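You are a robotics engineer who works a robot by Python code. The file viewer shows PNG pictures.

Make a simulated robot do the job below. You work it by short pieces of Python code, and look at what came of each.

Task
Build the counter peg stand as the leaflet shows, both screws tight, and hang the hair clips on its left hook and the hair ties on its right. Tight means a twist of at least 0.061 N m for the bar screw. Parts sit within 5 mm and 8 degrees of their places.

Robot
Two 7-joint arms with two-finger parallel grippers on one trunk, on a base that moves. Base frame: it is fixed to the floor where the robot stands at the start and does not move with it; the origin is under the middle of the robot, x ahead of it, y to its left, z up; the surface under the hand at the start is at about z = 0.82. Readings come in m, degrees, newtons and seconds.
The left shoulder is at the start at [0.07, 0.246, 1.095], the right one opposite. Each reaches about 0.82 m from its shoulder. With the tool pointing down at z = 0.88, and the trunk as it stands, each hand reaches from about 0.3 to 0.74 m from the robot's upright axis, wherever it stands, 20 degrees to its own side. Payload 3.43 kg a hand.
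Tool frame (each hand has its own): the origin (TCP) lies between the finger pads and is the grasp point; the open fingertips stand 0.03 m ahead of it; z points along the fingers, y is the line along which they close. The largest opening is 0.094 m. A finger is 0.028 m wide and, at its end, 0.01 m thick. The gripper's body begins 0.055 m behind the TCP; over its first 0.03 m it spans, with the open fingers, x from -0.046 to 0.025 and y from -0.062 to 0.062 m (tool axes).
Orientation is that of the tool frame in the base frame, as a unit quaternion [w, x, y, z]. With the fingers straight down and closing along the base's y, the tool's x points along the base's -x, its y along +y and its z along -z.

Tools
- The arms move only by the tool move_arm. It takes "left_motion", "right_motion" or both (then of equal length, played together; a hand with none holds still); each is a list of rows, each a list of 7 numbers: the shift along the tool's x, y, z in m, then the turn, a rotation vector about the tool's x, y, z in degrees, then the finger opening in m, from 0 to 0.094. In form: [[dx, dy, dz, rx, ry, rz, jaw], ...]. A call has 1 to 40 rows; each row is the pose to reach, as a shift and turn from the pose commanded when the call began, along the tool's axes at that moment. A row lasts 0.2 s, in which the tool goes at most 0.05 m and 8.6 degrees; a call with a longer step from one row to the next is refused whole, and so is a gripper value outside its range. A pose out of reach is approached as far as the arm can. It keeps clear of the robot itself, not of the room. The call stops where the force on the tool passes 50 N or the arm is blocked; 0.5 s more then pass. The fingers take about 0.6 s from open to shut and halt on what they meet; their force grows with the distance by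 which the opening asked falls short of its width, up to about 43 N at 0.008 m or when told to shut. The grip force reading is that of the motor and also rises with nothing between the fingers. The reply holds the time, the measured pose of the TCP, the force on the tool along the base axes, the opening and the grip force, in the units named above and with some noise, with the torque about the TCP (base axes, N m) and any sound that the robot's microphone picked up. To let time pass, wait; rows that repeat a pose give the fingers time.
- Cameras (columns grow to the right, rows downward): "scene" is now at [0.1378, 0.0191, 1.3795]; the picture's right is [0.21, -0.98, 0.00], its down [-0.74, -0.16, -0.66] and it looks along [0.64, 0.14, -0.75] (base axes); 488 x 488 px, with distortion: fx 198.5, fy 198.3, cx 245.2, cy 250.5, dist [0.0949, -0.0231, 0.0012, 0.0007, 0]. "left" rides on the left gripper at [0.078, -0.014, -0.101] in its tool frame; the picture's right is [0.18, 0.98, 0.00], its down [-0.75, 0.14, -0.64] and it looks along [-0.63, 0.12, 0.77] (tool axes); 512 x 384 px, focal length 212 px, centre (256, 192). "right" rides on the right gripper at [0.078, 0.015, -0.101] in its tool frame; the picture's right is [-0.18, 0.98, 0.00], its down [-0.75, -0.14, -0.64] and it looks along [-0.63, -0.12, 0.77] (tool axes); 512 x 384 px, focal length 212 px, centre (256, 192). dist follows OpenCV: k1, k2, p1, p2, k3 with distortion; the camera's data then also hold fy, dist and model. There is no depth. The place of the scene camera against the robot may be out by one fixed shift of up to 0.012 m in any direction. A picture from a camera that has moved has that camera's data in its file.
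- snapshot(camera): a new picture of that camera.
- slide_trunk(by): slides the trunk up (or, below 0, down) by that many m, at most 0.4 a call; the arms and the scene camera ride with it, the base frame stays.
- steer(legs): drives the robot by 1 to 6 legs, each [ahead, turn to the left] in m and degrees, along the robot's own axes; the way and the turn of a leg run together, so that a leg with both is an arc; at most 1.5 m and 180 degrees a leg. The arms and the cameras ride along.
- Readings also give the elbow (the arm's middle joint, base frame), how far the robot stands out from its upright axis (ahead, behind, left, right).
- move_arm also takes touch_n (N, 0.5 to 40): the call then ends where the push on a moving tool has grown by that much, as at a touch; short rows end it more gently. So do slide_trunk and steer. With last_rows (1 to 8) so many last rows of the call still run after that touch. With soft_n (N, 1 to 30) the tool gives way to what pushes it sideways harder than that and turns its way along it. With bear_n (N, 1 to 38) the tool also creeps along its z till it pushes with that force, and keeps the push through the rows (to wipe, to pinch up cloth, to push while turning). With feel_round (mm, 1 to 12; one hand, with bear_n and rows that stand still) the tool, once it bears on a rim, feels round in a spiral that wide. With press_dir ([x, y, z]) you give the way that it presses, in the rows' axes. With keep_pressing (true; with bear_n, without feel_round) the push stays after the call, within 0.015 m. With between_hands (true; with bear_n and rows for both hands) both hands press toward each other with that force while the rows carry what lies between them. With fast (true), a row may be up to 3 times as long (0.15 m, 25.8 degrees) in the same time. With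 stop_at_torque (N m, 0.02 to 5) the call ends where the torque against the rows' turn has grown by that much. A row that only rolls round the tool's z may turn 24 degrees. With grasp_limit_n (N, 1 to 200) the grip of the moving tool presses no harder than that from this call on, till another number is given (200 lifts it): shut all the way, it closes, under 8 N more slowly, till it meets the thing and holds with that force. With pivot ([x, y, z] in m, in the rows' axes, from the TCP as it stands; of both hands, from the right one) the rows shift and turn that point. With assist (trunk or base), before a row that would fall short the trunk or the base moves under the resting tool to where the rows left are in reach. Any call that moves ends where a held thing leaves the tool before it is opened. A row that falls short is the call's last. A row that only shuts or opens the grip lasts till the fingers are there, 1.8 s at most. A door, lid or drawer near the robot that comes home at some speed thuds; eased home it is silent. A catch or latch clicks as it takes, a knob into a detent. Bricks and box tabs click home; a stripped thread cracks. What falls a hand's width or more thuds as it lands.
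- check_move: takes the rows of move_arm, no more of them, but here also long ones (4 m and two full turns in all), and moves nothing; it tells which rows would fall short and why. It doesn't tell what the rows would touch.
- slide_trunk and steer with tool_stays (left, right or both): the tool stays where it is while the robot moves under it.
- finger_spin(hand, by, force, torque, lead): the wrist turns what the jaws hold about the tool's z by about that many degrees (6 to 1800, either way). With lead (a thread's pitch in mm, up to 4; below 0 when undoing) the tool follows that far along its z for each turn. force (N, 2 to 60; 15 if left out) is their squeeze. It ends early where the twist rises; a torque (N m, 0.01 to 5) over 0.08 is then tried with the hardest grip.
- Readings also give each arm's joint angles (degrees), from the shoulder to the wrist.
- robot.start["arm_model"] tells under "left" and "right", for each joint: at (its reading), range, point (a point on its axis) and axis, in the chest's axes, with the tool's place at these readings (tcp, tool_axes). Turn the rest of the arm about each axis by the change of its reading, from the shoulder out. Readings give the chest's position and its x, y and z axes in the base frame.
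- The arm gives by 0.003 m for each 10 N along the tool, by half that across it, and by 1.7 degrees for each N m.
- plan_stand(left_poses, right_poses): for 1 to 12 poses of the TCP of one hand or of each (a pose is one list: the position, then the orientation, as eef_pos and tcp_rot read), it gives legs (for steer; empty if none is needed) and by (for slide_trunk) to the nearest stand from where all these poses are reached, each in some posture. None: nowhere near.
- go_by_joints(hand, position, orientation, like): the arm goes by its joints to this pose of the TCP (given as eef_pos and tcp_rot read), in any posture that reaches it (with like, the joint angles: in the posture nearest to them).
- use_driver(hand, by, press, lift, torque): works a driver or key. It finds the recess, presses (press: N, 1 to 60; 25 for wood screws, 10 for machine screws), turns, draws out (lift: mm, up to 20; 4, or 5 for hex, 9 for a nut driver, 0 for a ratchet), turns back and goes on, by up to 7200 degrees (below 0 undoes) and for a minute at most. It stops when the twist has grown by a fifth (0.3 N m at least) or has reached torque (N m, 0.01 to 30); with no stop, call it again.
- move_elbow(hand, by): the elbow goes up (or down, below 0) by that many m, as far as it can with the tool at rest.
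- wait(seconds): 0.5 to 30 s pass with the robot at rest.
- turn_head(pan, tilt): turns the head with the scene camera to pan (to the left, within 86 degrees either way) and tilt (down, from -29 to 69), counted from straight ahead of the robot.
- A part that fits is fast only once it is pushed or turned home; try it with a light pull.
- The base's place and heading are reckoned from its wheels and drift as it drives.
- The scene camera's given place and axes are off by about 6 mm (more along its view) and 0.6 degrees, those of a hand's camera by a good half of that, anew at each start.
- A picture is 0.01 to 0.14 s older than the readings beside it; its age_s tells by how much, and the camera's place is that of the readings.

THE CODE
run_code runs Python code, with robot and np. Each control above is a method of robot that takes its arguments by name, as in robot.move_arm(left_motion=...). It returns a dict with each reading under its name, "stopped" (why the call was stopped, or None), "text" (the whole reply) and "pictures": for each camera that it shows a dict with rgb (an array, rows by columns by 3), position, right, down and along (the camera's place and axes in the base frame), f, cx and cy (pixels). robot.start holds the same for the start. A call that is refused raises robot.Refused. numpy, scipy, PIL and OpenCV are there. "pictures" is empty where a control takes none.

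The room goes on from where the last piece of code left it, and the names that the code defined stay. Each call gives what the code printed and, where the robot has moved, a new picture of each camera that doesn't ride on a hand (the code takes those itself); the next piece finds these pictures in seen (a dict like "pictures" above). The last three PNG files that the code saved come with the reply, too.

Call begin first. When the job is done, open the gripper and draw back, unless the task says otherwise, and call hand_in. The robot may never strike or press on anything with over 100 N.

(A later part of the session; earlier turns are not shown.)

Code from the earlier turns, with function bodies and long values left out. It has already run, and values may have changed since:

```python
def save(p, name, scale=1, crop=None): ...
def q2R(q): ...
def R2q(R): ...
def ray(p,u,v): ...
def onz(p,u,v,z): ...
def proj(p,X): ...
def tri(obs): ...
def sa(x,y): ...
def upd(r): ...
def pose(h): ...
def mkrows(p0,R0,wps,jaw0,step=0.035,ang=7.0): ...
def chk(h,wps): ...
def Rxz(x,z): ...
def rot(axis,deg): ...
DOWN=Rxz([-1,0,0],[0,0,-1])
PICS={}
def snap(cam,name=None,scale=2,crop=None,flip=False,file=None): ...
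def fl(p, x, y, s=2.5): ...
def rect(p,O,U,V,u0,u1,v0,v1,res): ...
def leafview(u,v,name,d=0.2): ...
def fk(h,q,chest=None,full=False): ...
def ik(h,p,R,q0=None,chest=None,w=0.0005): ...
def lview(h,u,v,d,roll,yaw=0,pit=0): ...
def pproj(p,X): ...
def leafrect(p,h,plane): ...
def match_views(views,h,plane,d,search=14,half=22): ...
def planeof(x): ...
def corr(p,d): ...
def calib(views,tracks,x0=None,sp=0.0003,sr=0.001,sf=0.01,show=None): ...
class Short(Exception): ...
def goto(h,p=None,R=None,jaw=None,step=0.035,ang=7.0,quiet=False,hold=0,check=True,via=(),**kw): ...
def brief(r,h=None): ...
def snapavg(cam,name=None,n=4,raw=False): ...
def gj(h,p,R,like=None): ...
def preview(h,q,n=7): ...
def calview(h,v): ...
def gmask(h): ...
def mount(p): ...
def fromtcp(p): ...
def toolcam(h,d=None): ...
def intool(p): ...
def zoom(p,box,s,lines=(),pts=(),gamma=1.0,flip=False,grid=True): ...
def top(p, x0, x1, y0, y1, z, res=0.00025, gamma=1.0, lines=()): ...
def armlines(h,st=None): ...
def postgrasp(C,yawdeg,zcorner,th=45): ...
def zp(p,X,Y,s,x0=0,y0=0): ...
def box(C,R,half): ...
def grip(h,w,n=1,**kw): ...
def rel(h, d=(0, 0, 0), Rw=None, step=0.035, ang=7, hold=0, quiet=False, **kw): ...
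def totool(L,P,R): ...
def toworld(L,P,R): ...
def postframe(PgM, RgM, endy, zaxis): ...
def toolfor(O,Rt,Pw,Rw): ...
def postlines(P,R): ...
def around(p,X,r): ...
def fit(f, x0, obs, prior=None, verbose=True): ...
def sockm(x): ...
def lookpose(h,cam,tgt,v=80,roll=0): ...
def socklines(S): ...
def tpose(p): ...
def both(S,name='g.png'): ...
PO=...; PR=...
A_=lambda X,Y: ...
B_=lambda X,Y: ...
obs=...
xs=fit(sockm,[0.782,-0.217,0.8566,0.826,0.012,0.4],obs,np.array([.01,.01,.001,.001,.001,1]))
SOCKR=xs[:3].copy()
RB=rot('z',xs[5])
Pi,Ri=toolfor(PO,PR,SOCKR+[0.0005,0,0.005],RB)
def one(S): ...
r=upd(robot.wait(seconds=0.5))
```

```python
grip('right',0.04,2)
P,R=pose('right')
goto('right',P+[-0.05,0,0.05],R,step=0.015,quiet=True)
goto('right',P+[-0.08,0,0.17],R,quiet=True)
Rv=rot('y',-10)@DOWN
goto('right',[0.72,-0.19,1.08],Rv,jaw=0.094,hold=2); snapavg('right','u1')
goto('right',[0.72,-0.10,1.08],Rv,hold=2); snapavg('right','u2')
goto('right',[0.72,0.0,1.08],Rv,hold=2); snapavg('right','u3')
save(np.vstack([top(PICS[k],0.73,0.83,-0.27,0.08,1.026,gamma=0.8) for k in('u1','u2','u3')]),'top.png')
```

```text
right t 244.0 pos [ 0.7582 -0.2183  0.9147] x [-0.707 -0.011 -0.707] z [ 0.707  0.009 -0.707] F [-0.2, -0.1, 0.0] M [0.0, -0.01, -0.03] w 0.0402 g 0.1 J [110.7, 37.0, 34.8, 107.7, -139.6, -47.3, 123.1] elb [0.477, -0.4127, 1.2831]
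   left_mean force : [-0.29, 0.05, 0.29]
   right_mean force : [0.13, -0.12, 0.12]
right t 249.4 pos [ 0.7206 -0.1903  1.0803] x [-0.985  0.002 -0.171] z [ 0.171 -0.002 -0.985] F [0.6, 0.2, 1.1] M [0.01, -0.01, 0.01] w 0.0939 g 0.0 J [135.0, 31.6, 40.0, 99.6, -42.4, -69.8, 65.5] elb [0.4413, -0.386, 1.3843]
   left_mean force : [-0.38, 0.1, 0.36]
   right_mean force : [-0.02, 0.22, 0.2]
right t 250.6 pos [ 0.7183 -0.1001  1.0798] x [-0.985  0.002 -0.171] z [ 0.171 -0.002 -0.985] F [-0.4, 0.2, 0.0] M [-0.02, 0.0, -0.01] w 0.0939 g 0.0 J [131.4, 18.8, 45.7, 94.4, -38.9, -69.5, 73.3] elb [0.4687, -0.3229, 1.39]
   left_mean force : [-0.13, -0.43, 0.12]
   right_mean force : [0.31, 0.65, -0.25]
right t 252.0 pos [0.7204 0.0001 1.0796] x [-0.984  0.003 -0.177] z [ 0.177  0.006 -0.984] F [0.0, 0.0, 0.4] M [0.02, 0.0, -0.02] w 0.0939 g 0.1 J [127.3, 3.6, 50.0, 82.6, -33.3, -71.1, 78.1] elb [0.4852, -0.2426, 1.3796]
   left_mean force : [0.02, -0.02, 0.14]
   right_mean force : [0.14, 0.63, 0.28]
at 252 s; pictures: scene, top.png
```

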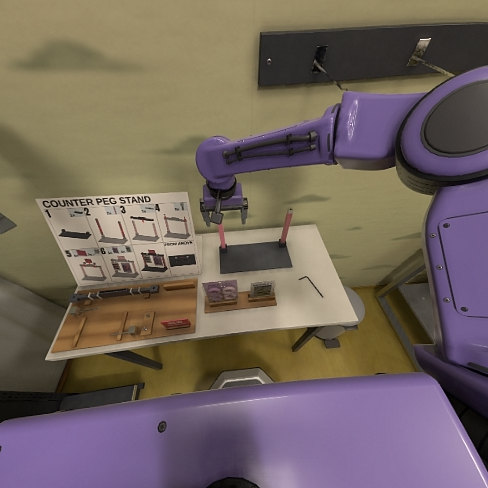

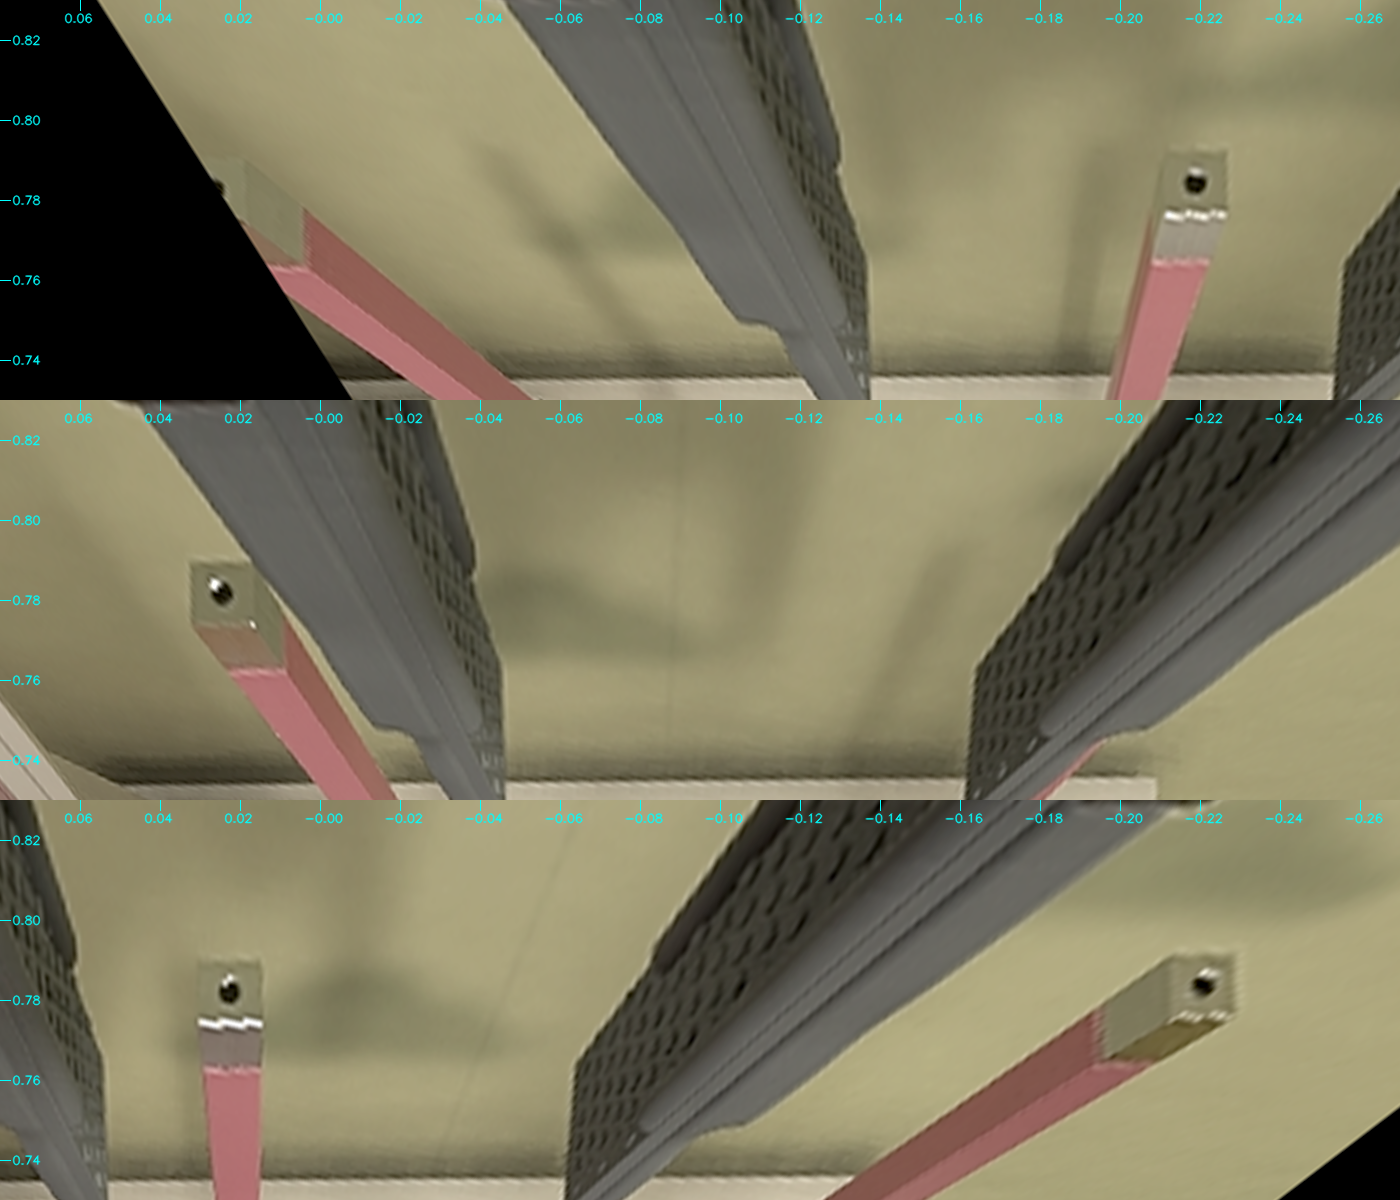

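```python
goto('right',[0.60,-0.36,1.12],DOWN,via=[(np.array([0.64,-0.05,1.12]),DOWN)],quiet=True)
Rb=rot('z',-90+0.4)@DOWN; Pb=np.array([0.6215,0.384,0.883])
goto('left',Pb+[0,0,0.06],Rb,jaw=0.03,via=[(Pb+[-0.02,0,0.17],Rb)],hold=2)
p=snapavg('left','bar1')
def barlines(C,R):
    # C: middle of the two caps' top faces
    C=np.array(C,float); L=[]
    for s_ in(-1,1):
        L+=box(C+R@[0,s_*0.12,-0.010],R,np.array([0.012,0.012,0.010]))
    L+=box(C+R@[0,0,-0.005],R,np.array([0.0048,0.042,0.0165]))
    return L
save(zoom(p,(170,0,330,230),5,barlines([0.6215,0.384,0.8606],rot('z',0.4)),gamma=0.7),'g.png')
```

```text
left t 258.9 pos [0.6217 0.3842 0.943 ] x [-0.006  1.     0.006] z [-0.006  0.006 -1.   ] F [-0.8, 0.1, -0.7] M [0.05, -0.01, 0.03] w 0.0298 g 0.0 J [141.4, 19.3, -13.3, 110.2, -5.3, -33.1, -90.8] elb [0.442, 0.3429, 1.4142]
   left_mean force : [0.73, 0.19, -0.59]
   right_mean force : [-0.01, 0.25, 0.12]
at 259 s; pictures: scene, g.png
```

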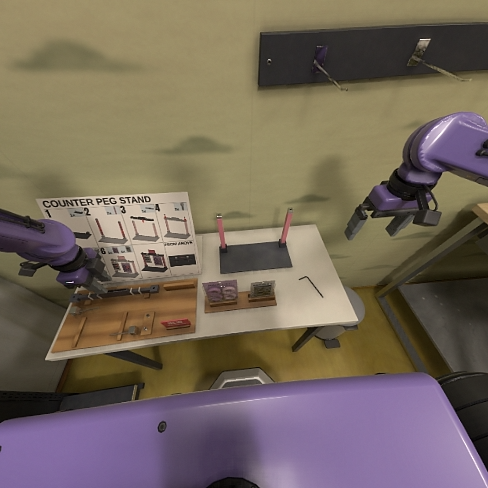

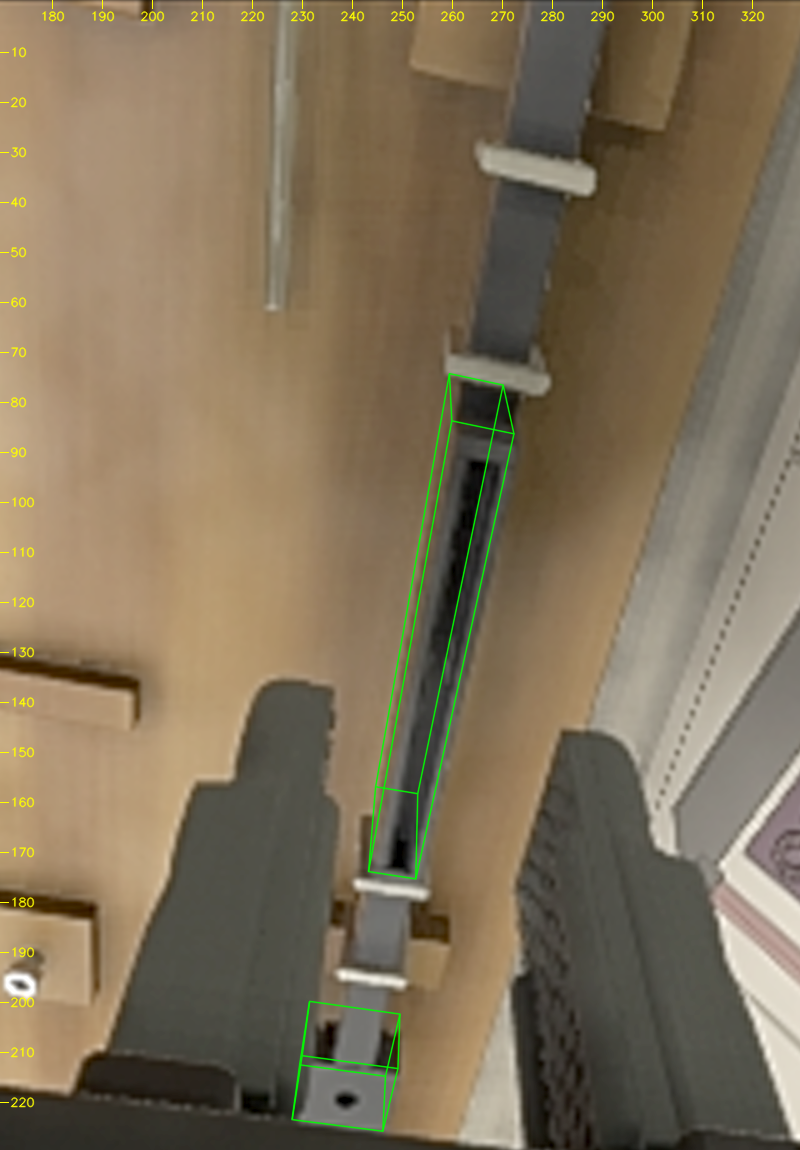

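```python
Pb=np.array([0.622,0.383,0.883])
r=goto('left',Pb,Rb,step=0.008,touch_n=4,hold=2)
if not r['stopped']:
    r=grip('left',0.0,2); r=upd(robot.wait(seconds=0.5)); print(r['left_width'])
    g3=snapavg('left','g3'); PgM,RgM=tpose(g3)
    rel('left',[0,0,0.03],step=0.004,hold=3)
    g4=snapavg('left','g4')
    BO=RgM.T@(np.array([0.622,0.383,0.8606])-PgM); BR=RgM.T@rot('z',0.4); print(BO,BR)
    save(np.hstack([zoom(intool(g),(200,0,320,230),5,barlines(BO,BR),gamma=0.7) for g in(g3,g4)]),'g.png')
```

```text
left t 262.1 pos [0.6215 0.3842 0.8839] x [-0.008  1.    -0.006] z [ 0.003 -0.006 -1.   ] F [-0.1, -0.4, 0.4] M [0.0, -0.02, 0.01] w 0.0298 g 0.0 J [130.9, 21.7, -10.6, 106.4, -7.9, -25.4, -92.5] elb [0.4718, 0.3554, 1.3745]
   left_mean force : [0.37, 0.26, -0.28]
   right_mean force : [0.15, 0.18, 0.04]
left t 262.9 pos [0.6215 0.3839 0.8839] x [-0.008  1.    -0.006] z [ 0.003 -0.006 -1.   ] F [0.1, 0.1, 0.3] M [-0.05, 0.01, -0.02] w 0.0098 g 42.7 J [130.9, 21.7, -10.6, 106.4, -7.9, -25.4, -92.5] elb [0.4718, 0.3554, 1.3745]
   left_mean force : [-0.01, 0.17, 0.34]
   right_mean force : [0.06, 0.05, 0.05]
0.0098
left t 265.7 pos [0.6211 0.3844 0.9129] x [-0.008  1.    -0.006] z [ 0.003 -0.006 -1.   ] F [0.1, 0.3, -1.8] M [-0.02, 0.03, -0.02] w 0.0098 g 42.6 J [136.5, 21.0, -11.9, 108.8, -7.3, -28.9, -91.4] elb [0.4577, 0.352, 1.3966]
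   left_mean force : [-0.08, -0.04, -1.84]
   right_mean force : [0.25, 0.19, -0.03]
[-0.0001  0.0019  0.0238] [[-0.0005  1.     -0.007 ]
 [ 1.      0.0005  0.0009]
 [ 0.0009 -0.007  -1.    ]]
at 266 s; pictures: scene, g.png
```

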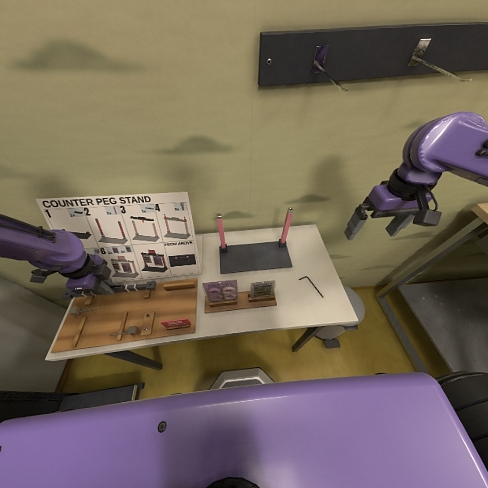

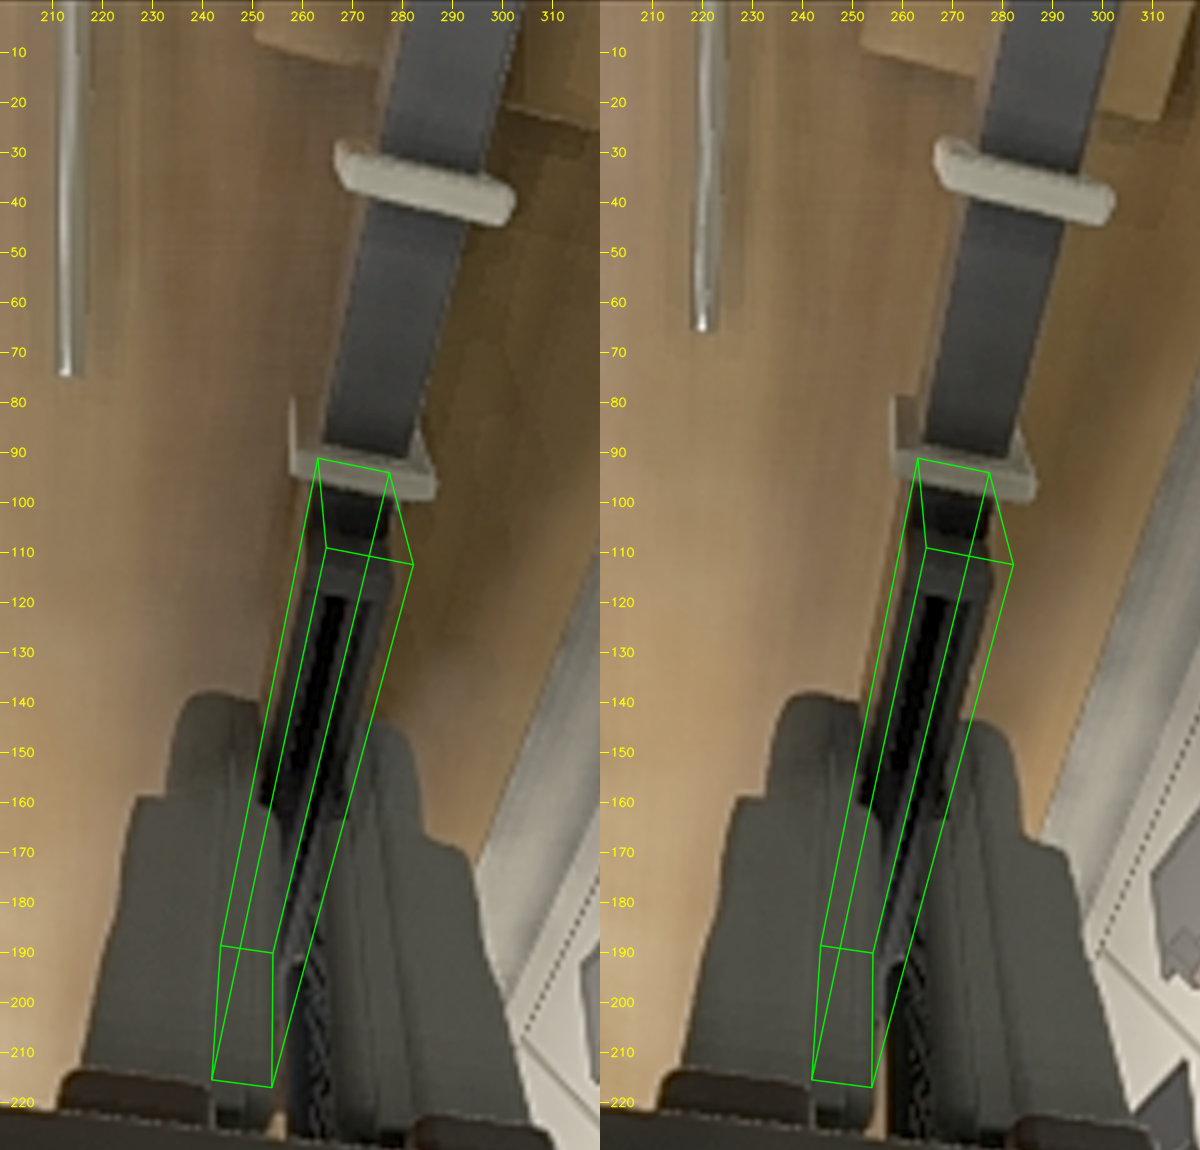

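```python
BO[1]=0.0; BO[0]=0.0005
BR=Rxz([0,1,0],[-0.007,0,-1]); print(BR)
goto('left',[0.54,0.39,1.15],Rb,via=[(np.array([0.61,0.384,1.02]),Rb)],step=0.025)
r=upd(robot.steer(legs=[[0,-20]])); print(r['robot x, y, heading'],r['stopped'],r['chest position']); brief(r)
r=upd(robot.turn_head(pan=10,tilt=45))
TOPL=np.array([0.7803,0.0227,1.028]); TOPR=np.array([0.782,-0.2182,1.028])
def barpose(dz):
    d=TOPL-TOPR; yaw=np.degrees(np.arctan2(-d[0],d[1]))
    return toolfor(BO,BR,(TOPL+TOPR)/2+[0,0,dz],rot('z',yaw))
Pi,Ri=barpose(0.045); print(Pi,Ri)
goto('left',Pi,Ri,via=[(np.array([0.68,-0.05,1.14]),Ri),(Pi+[0,0,0.012],Ri)],step=0.025,hold=2)
```

```text
[[ 0.     1.    -0.007]
 [ 1.     0.     0.   ]
 [ 0.    -0.007 -1.   ]]
left t 268.5 pos [0.5402 0.3887 1.1505] x [-0.007  1.    -0.007] z [-0.001 -0.007 -1.   ] F [0.2, 0.2, -2.3] M [0.01, 0.02, -0.04] w 0.0098 g 43.3 J [169.8, -15.1, -35.5, 124.2, 40.5, -68.4, -116.2] elb [0.3218, 0.1847, 1.4927]
[0.1798, -0.0023, -21.0] None [0.1775, 0.0008, 1.2186]
left t 270.2 pos [0.6528 0.2387 1.1504] x [ 0.341  0.94  -0.   ] z [-0.003  0.    -1.   ] F [-0.7, -0.1, -1.1] M [-0.04, 0.0, -0.01] w 0.0098 g 42.8 J [169.8, -15.4, -35.4, 124.3, 40.4, -68.2, -116.2] elb [0.3799, 0.1207, 1.4932]
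right t 270.2 pos [ 0.4492 -0.4858  1.1198] x [-0.938  0.347 -0.001] z [-0.001 -0.004 -1.   ] F [0.9, 0.2, 0.1] M [0.0, 0.0, 0.0] w 0.0939 g 0.1 J [156.3, 72.2, 32.1, 115.2, -37.3, -109.0, 67.7] elb [0.1174, -0.5308, 1.3058]
[ 0.7812 -0.0981  1.0968] [[-0.0071  1.      0.    ]
 [ 1.      0.0071 -0.007 ]
 [-0.007   0.     -1.    ]]
Traceback (most recent call last):
  File "code68", line 12, in <module>
    goto('left',Pi,Ri,via=[(np.array([0.68,-0.05,1.14]),Ri),(Pi+[0,0,0.012],Ri)],step=0.025,hold=2)
    ~~~~^^^^^^^^^^^^^^^^^^^^^^^^^^^^^^^^^^^^^^^^^^^^^^^^^^^^^^^^^^^^^^^^^^^^^^^^^^^^^^^^^^^^^^^^^^^
  File "code17", line 13, in goto
    if 'every row is in reach' not in c['text']: raise Short(c['text'])
                                                 ^^^^^^^^^^^^^^^^^^^^^^
Short: left hand would fall short: row 2, 3, 4, 5, 6, 7, 8, 9, 10, 11, 12, 13 (row 2: the arm would meet the robot's body; short by 0.005 m and 0.0 degrees; another posture of the arm reaches the last pose; with assist the robot looks for a place from which the rows are in reach)
at 271 s; pictures: scene
```

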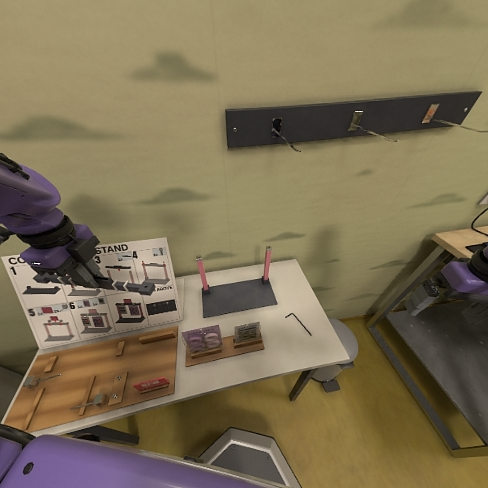

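```python
r=upd(robot.move_elbow(hand='left',by=-0.05)); brief(r,'left')
chk('left',[([0.68,-0.05,1.14],Ri),(Pi+[0,0,0.012],Ri),(Pi-[0,0,0.045],Ri)]);
for g in ([150,20,10,100,0,-80,-60],[140,45,40,100,-30,-100,-40]):
    print(ik('left',*pose('left'),g)[0].round(), ik('left',Pi,Ri,g)[0].round())
```

```text
left t 272.4 pos [0.6525 0.2386 1.1505] x [0.341 0.94  0.001] z [-0.001  0.002 -1.   ] F [-0.8, 0.1, -2.7] M [0.05, 0.02, 0.0] w 0.0098 g 43.0 J [166.5, -19.5, -38.4, 124.3, 46.7, -70.4, -120.3] elb [0.383, 0.1007, 1.4853]
   left hand out of reach, approached as far as the arm can : row 1
left hand would fall short: row 1, 2, 3, 4 (row 1: the arm would meet the robot's body; short by 0.054 m and 3.0 degrees; another posture of the arm reaches the last pose; with assist the robot looks for a place from which the rows are in reach)
[ 155.   95.   49.  124.  -20. -148.    4.] [134.  -4.  16.  69.  12. -77. -29.]
[ 143.   94.   60.  124.  -21. -145.    2.] [124.  14.  44.  69. -19. -87.  -9.]
at 272 s; pictures: scene
```

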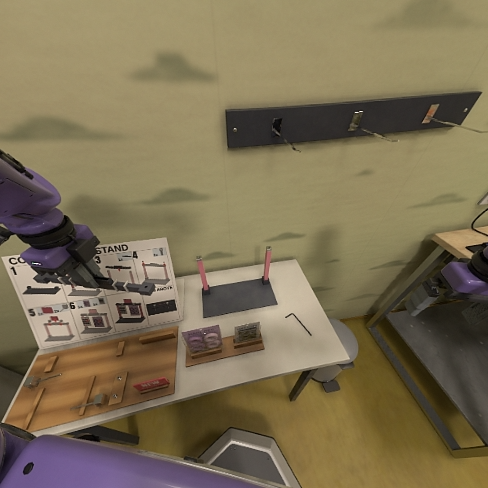

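```python
r=upd(robot.move_elbow(hand='left',by=0.03)); brief(r,'left')
P,R=pose('left')
for via in ([[0.73,0.24,1.16],[0.74,0.05,1.15]],[[0.70,0.24,1.10],[0.72,0.0,1.11]],[[0.76,0.24,1.16],[0.77,0.05,1.15]]):
    chk('left',[(via[0],R),(via[1],Ri),(Pi+[0,0,0.012],Ri),(Pi-[0,0,0.045],Ri)]);
```

```text
left t 273.2 pos [0.6525 0.2388 1.1504] x [0.341 0.94  0.001] z [-0.001  0.002 -1.   ] F [0.2, 0.4, -2.3] M [-0.02, 0.02, 0.02] w 0.0098 g 43.2 J [169.2, -16.1, -36.0, 124.3, 41.5, -68.6, -117.0] elb [0.3792, 0.1175, 1.4934]
   left hand out of reach, approached as far as the arm can : row 1
every row is in reach
every row is in reach
every row is in reach
at 273 s; pictures: scene
```

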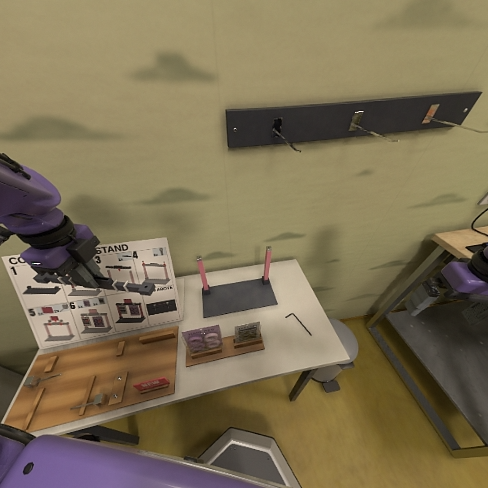

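```python
goto('left',Pi,Ri,via=[(np.array([0.73,0.24,1.16]),R),(np.array([0.74,0.05,1.15]),Ri),(np.array([0.76,-0.09,1.12]),Ri)],step=0.025,hold=2)
Pr,Rr=lookpose('right',np.array([0.56,-0.36,1.05]),[0.781,-0.14,1.035],v=75); print(Pr,Rr[:,2])
goto('right',Pr,Rr,jaw=0.0,hold=2)
def postl(T): return [(l,(255,255,0)) for l in box(T-[0,0,0.02],RB,np.array([0.008,0.008,0.02]))]
def viewbar(name,r=30,s=12):
    o=snapavg('right',name); g=snapavg('left',name+'L',n=1); P,R=tpose(g); L=barlines(P+R@BO,R@BR)+postl(TOPL)+postl(TOPR)
    save(np.hstack([zoom(o,around(o,T+[0,0,0.01],r),s,L,gamma=0.6,flip=True,grid=False) for T in(TOPL,TOPR)]),'g.png'); save(o['rgb'][::-1,::-1],'o.png',2)
viewbar('ob1')
```

```text
left t 277.9 pos [ 0.7816 -0.0983  1.0963] x [-0.006  1.    -0.006] z [ 0.003 -0.006 -1.   ] F [0.0, 0.7, -2.6] M [0.02, 0.02, 0.02] w 0.0098 g 43.2 J [135.8, -12.5, 4.7, 69.8, 28.0, -76.4, -37.9] elb [0.5106, 0.0683, 1.3991]
   left_mean force : [0.38, -0.48, -1.75]
   right_mean force : [-0.06, 0.04, 0.34]
[ 0.6529 -0.2866  1.0969] [ 0.6603  0.7123 -0.2382]
right t 282.2 pos [ 0.6533 -0.2858  1.0977] x [-0.167 -0.175 -0.97 ] z [ 0.66   0.711 -0.242] F [-1.5, -0.5, 0.3] M [0.02, -0.01, 0.02] w 0.0 g 32.0 J [81.5, 61.8, 87.5, 108.0, -17.5, -25.1, -70.8] elb [0.2148, -0.5389, 1.1962]
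   left_mean force : [-0.1, -0.01, -1.84]
   right_mean force : [0.62, 0.04, 0.42]
at 282 s; pictures: scene, g.png, o.png
```

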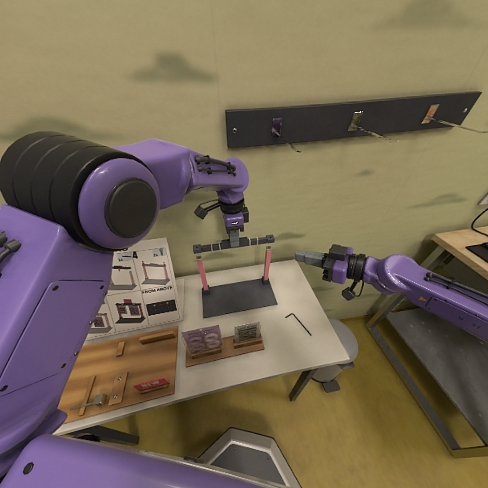

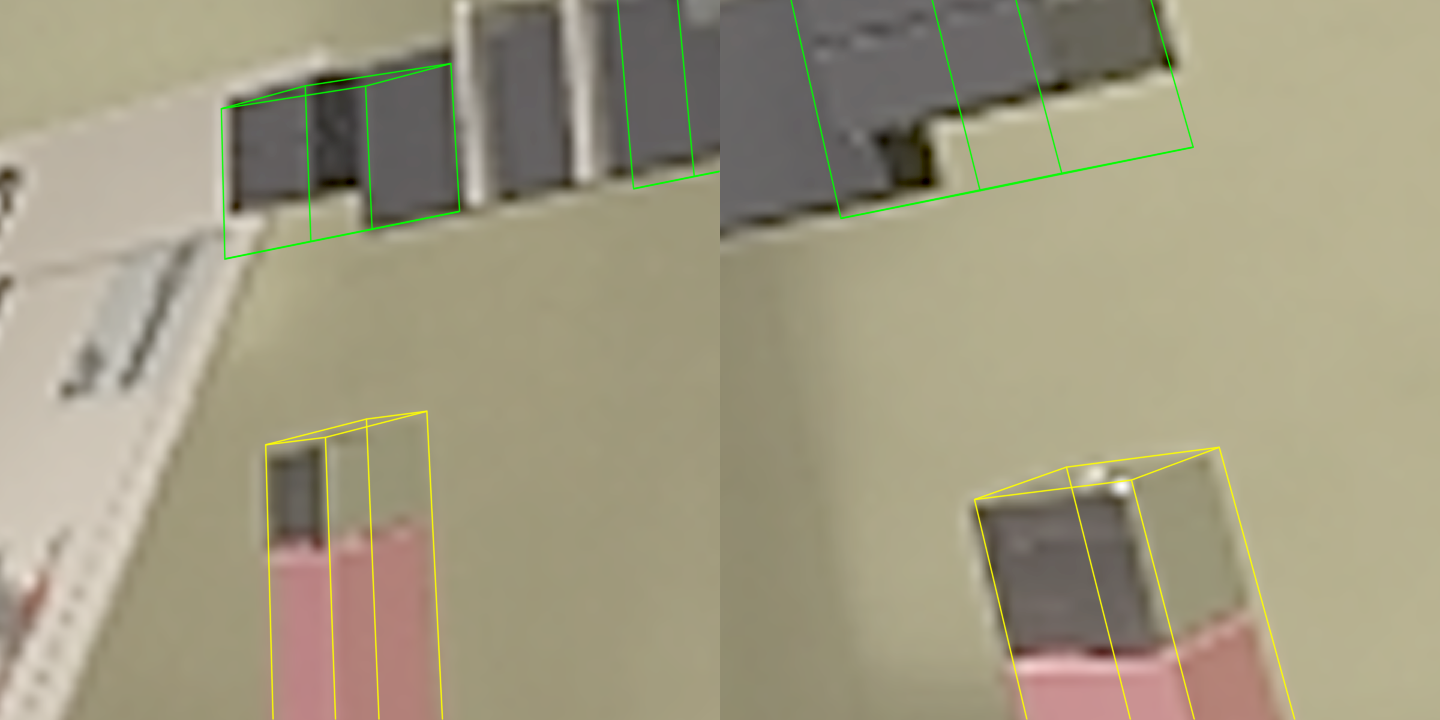

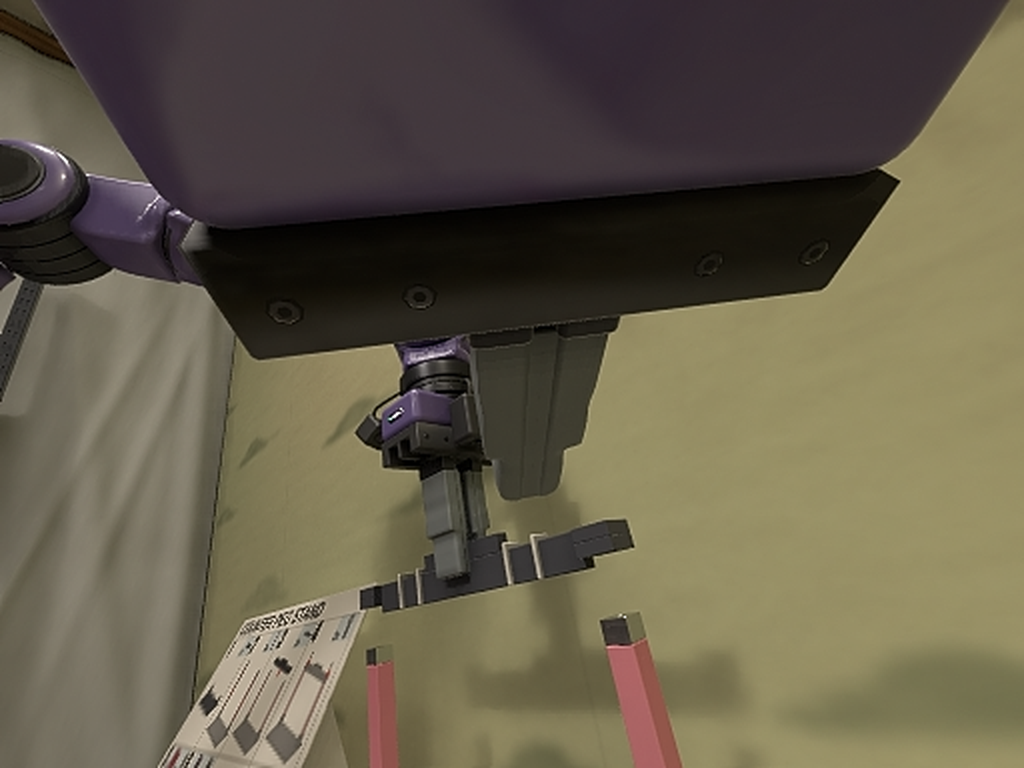

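```python
def barlines(C,R):
    C=np.array(C,float); L=[]
    for s_ in(-1,1):
        L+=box(C+R@[0,s_*0.12,-0.007],R,np.array([0.012,0.012,0.007]))
    return L
rel('left',[0,0,-0.021],step=0.01,quiet=True)
Pr,Rr=lookpose('right',np.array([0.55,-0.14,1.04]),[0.781,-0.10,1.035],v=75); print(Pr,Rr[:,2])
goto('right',Pr,Rr,hold=2)
viewbar('ob2')
```

```text
[ 0.6669 -0.1334  1.09  ] [ 0.9555  0.205  -0.2122]
right t 285.5 pos [ 0.6654 -0.1322  1.0893] x [-0.208 -0.042 -0.977] z [ 0.954  0.21  -0.212] F [0.0, -0.8, -0.3] M [0.02, -0.02, 0.03] w 0.0 g 31.9 J [106.3, 26.3, 60.2, 123.2, -20.1, 67.6, -84.5] elb [0.3594, -0.4492, 1.2782]
   left_mean force : [-0.12, 0.08, -1.78]
   right_mean force : [0.26, -0.36, 0.07]
at 285 s; pictures: scene, g.png, o.png
```

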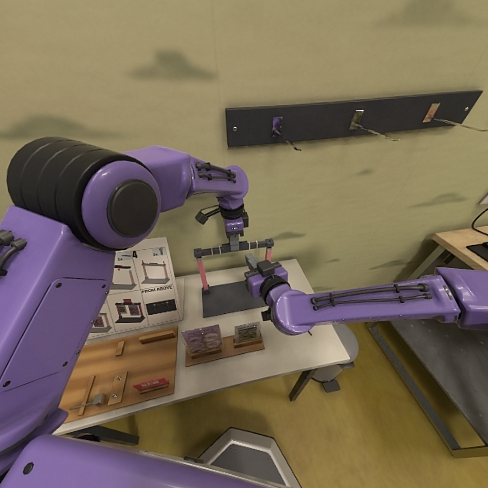

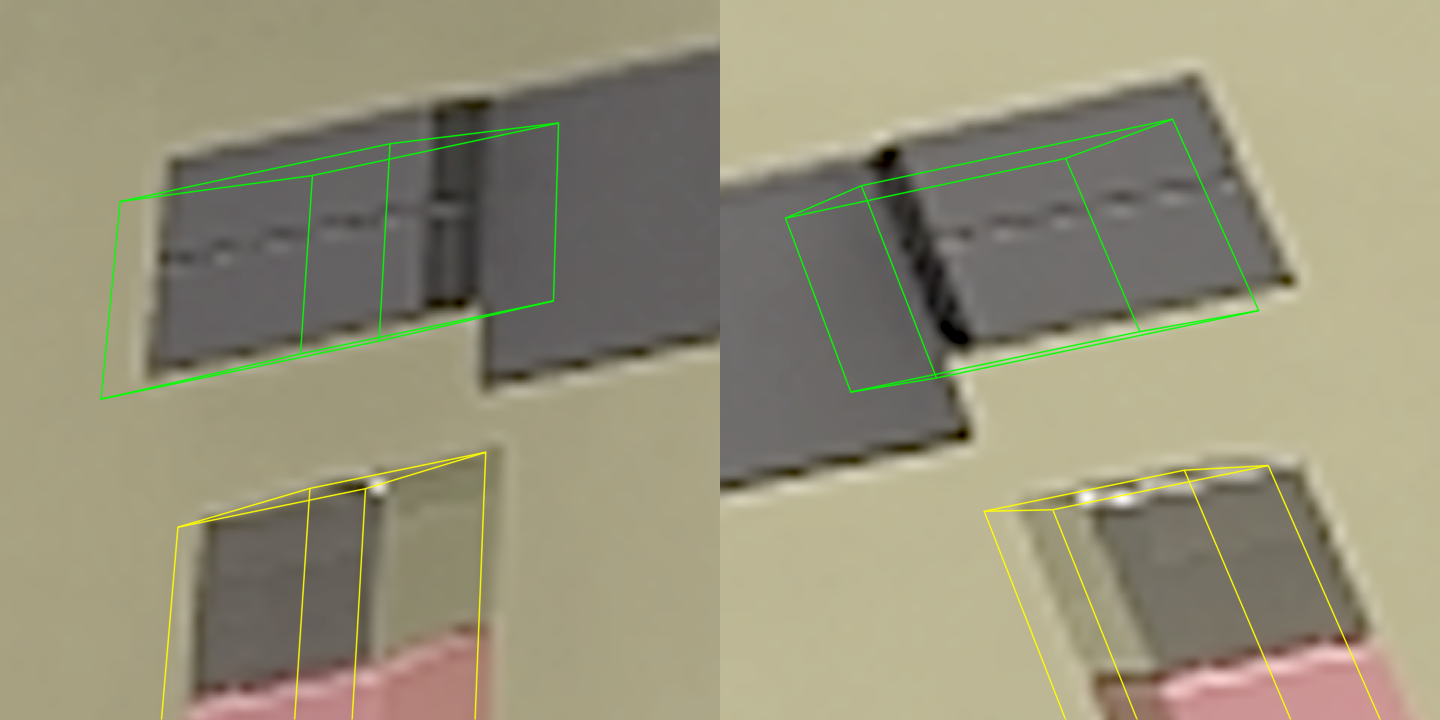

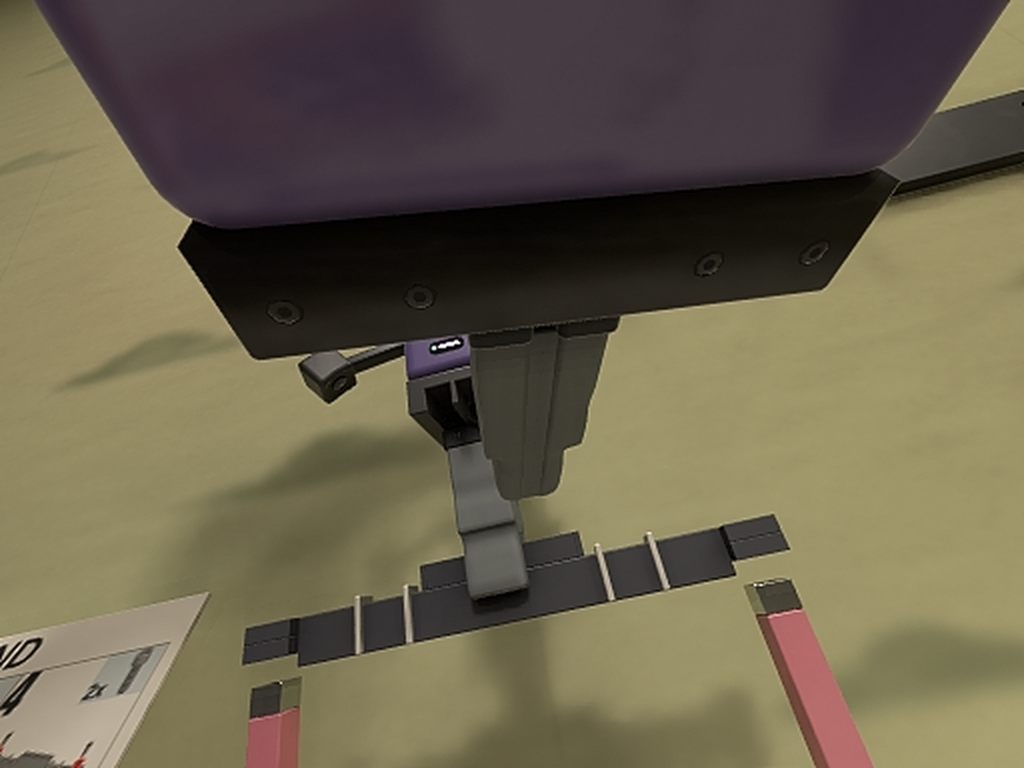

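```python
rel('left',[-0.001,0.0008,0],quiet=True)
r=rel('left',[0,0,-0.024],step=0.002,touch_n=5,hold=2)
r=upd(robot.wait(seconds=0.5)); brief(r,'left')
viewbar('ob3')
```

```text
left t 289.4 pos [ 0.781  -0.0963  1.0569] x [-0.006  1.    -0.007] z [ 0.001 -0.007 -1.   ] F [-0.6, 0.4, 1.3] M [0.07, -0.02, -0.02] w 0.0098 g 42.9 J [132.8, -12.0, 5.5, 71.6, 24.4, -70.6, -39.2] elb [0.5207, 0.0648, 1.3874]
STOPPED: stopped in row 13 (left hand): the force on the tool changed by as much as was asked; the commanded pose now lies on the row's line, as far along as the tool got
   stopped in row 13 (left hand) : the force on the tool changed by as much as was asked; the commanded pose now lies on the row's line, as far along as the tool got
left t 289.9 pos [ 0.7809 -0.0963  1.0569] x [-0.006  1.    -0.007] z [ 0.001 -0.007 -1.   ] F [0.6, -0.4, 0.7] M [0.04, 0.03, -0.02] w 0.0098 g 43.3 J [132.8, -12.0, 5.5, 71.6, 24.4, -70.5, -39.2] elb [0.5207, 0.0648, 1.3874]
   left_mean force : [-0.38, -0.07, 0.8]
   right_mean force : [-0.5, 0.15, 0.12]
at 290 s; pictures: scene, g.png, o.png
```

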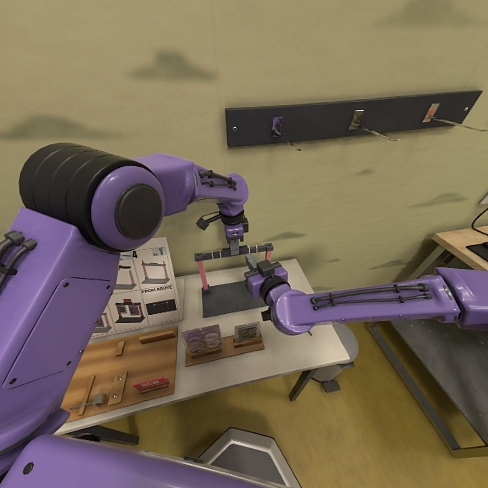

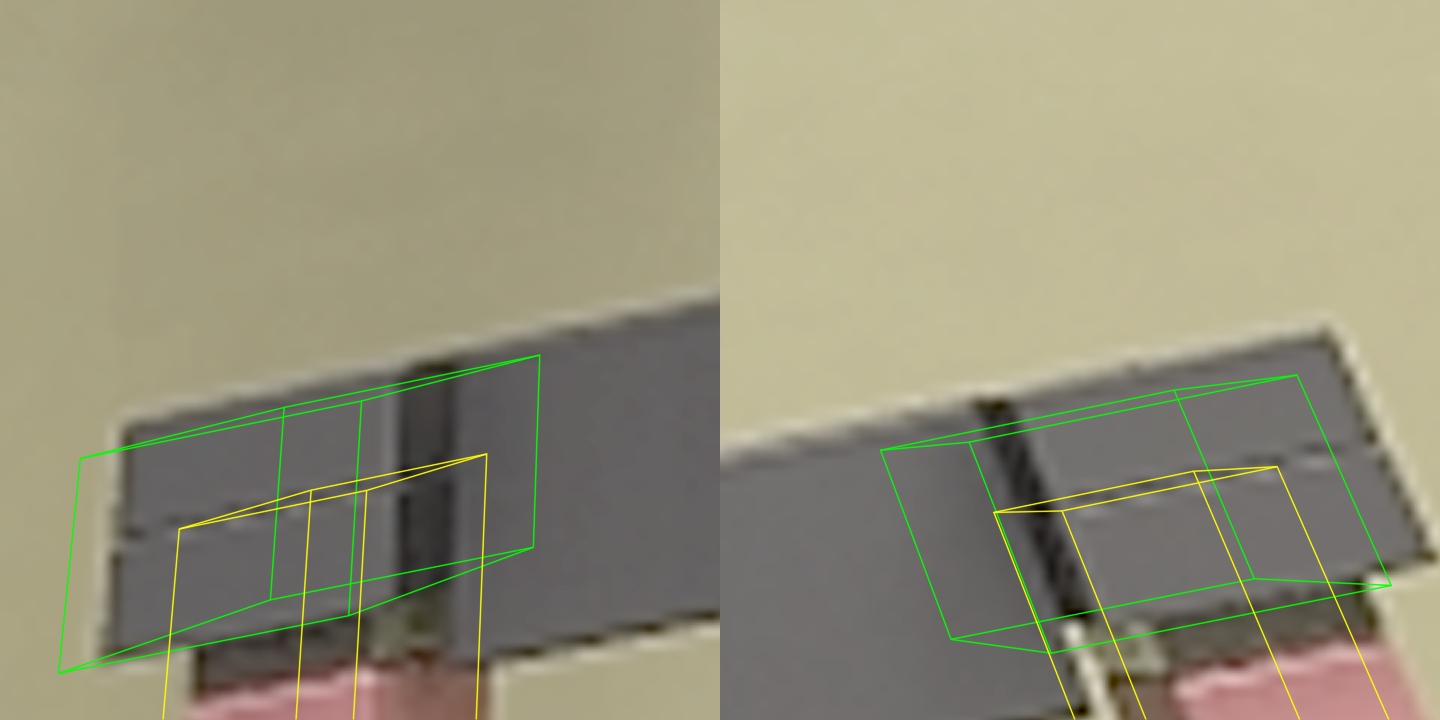

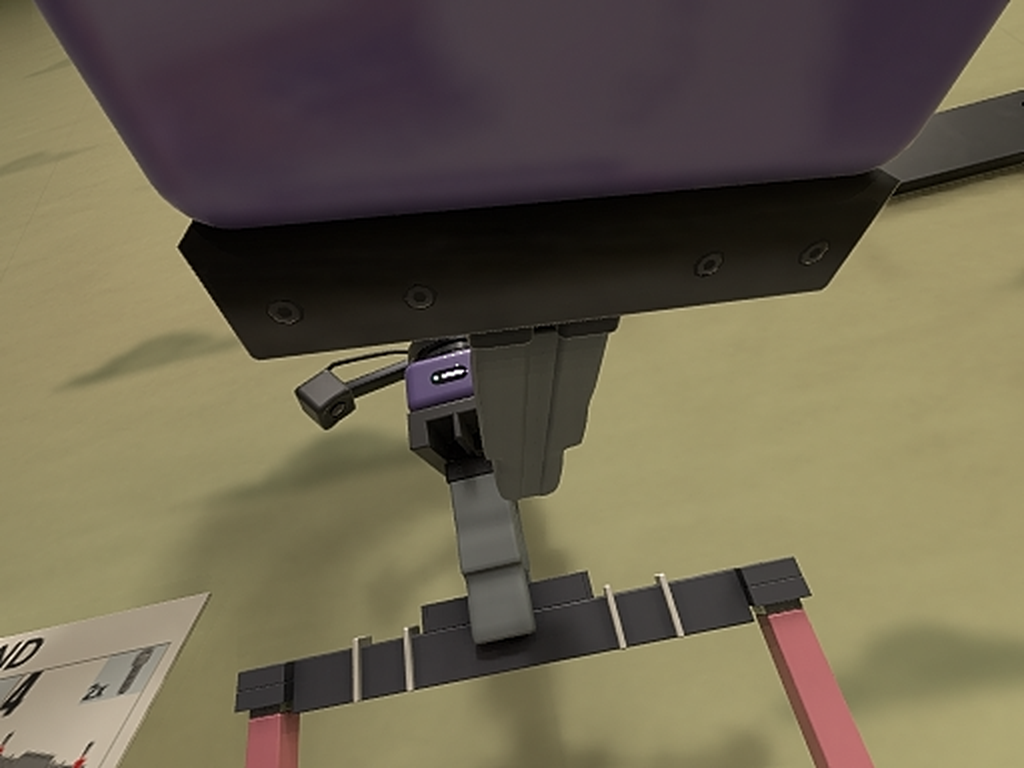

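```python
r=rel('left',[0,0,-0.005],step=0.001,touch_n=10,hold=2)
grip('left',0.035,2)
rel('left',[0,0,0.045],step=0.015,quiet=True)
viewbar('ob4')
goto('right',[0.55,-0.36,1.12],rot('y',-45)@DOWN)
Rv=rot('y',8)@DOWN
chk('left',[([0.79,-0.02,1.10],rot('z',-45)@DOWN),([0.80,0.03,1.09],Rv)]);
```

```text
left t 291.4 pos [ 0.779  -0.097   1.0577] x [-0.006  1.    -0.007] z [ 0.004 -0.007 -1.   ] F [-0.1, 0.4, 9.8] M [0.09, 0.06, -0.02] w 0.0098 g 43.1 J [132.7, -12.0, 5.5, 71.5, 24.3, -70.4, -39.2] elb [0.5207, 0.0648, 1.3874]
   left_mean force : [0.6, 0.03, 9.22]
   right_mean force : [-0.16, -0.29, 0.11]
left t 293.2 pos [ 0.7811 -0.097   1.057 ] x [-0.006  1.    -0.007] z [ 0.001 -0.007 -1.   ] F [0.0, -0.2, -0.1] M [0.02, -0.02, 0.0] w 0.0349 g 0.1 J [132.6, -11.9, 5.5, 71.2, 24.3, -70.7, -39.0] elb [0.5199, 0.0661, 1.3866]
   left_mean force : [-0.14, -0.01, -0.46]
   right_mean force : [0.25, 0.1, -0.05]
right t 296.6 pos [ 0.5501 -0.3596  1.1198] x [-0.707 -0.001 -0.707] z [ 0.707  0.003 -0.707] F [-0.2, 0.1, 0.8] M [0.0, -0.01, -0.02] w 0.0 g 32.2 J [151.4, 69.4, 34.1, 137.7, 55.7, 53.6, -141.0] elb [0.131, -0.5321, 1.3057]
every row is in reach
at 297 s; pictures: scene, g.png, o.png
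```

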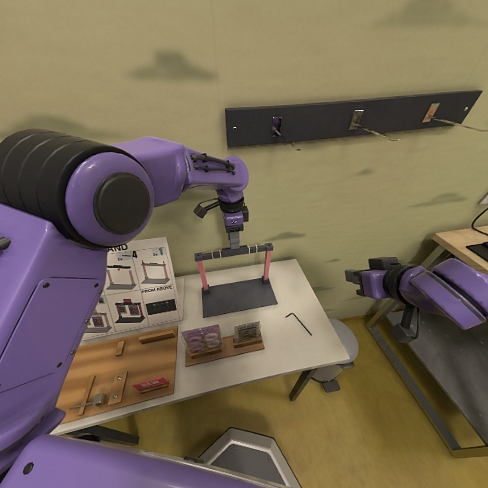

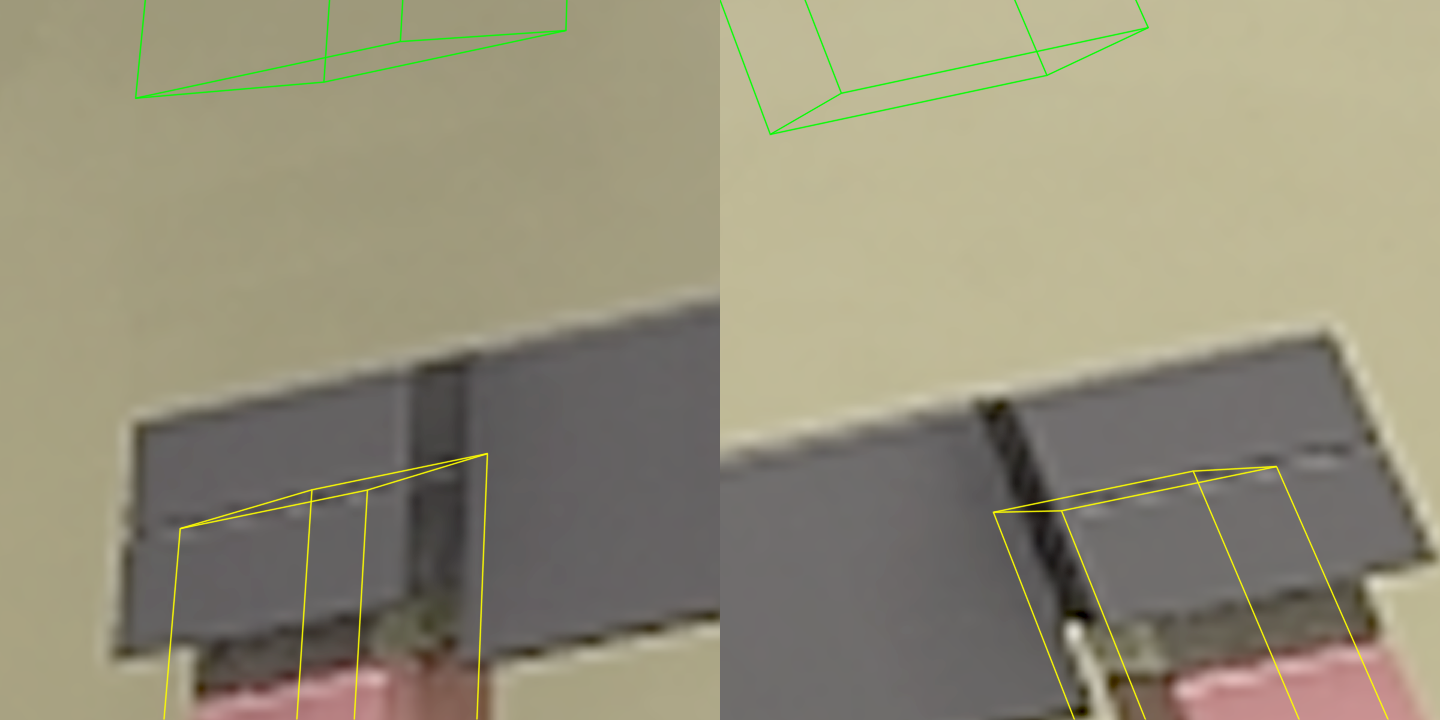

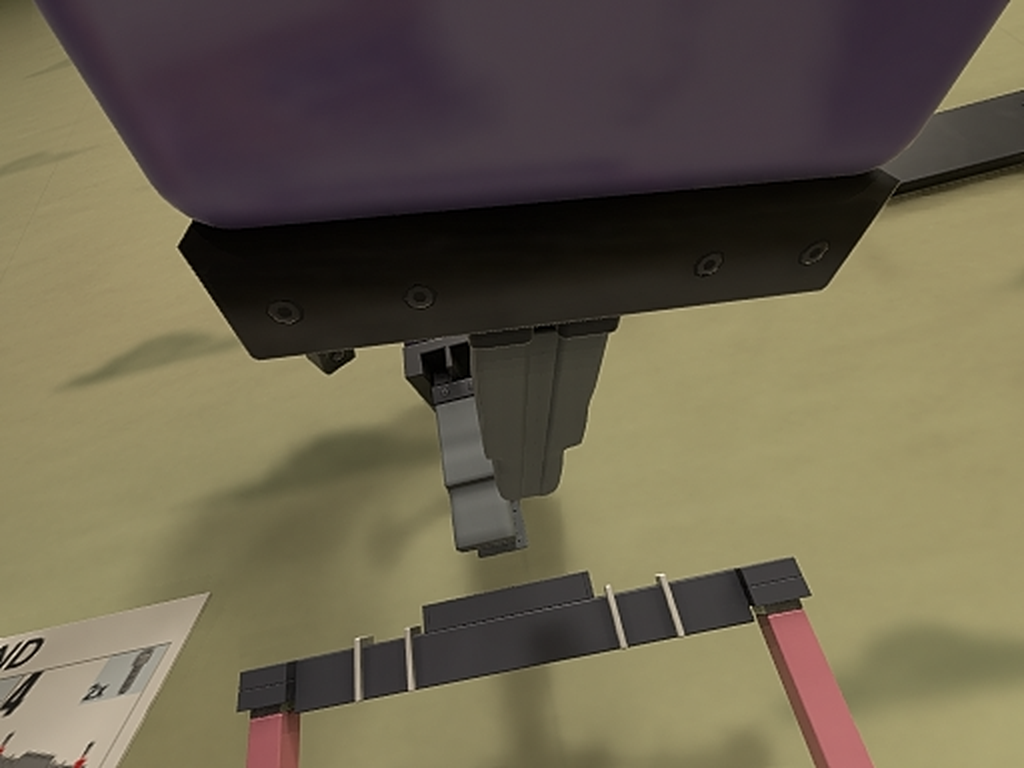

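```python
Rv=rot('x',5)@Rb
tc=toolcam('left')
def above(h,X,hgt,R): return np.array(X)+[0,0,hgt]-R@toolcam(h)['position']
HL=TOPL+[0,0,0.0075]; HR=TOPR+[0,0,0.0075]
Pv=above('left',HL,0.175,Rv); print(Pv)
goto('left',Pv,Rv,hold=2); a=snapavg('left','h1',n=6)
save(np.hstack([zoom(a,around(a,HL,25),14,pts=[HL],gamma=0.6)]),'g.png')
```

```text
[ 0.7958 -0.0472  1.1015]
left t 297.7 pos [ 0.794  -0.0473  1.1007] x [-0.008  0.996  0.088] z [-0.     0.088 -0.996] F [-0.3, 0.1, -0.5] M [0.04, -0.03, 0.02] w 0.0349 g 0.0 J [136.9, -8.9, 3.1, 71.5, 22.7, -79.6, -37.6] elb [0.5169, 0.084, 1.4049]
   left_mean force : [-0.1, 0.67, 0.15]
   right_mean force : [-0.23, -0.2, 0.1]
at 298 s; pictures: scene, g.png
```

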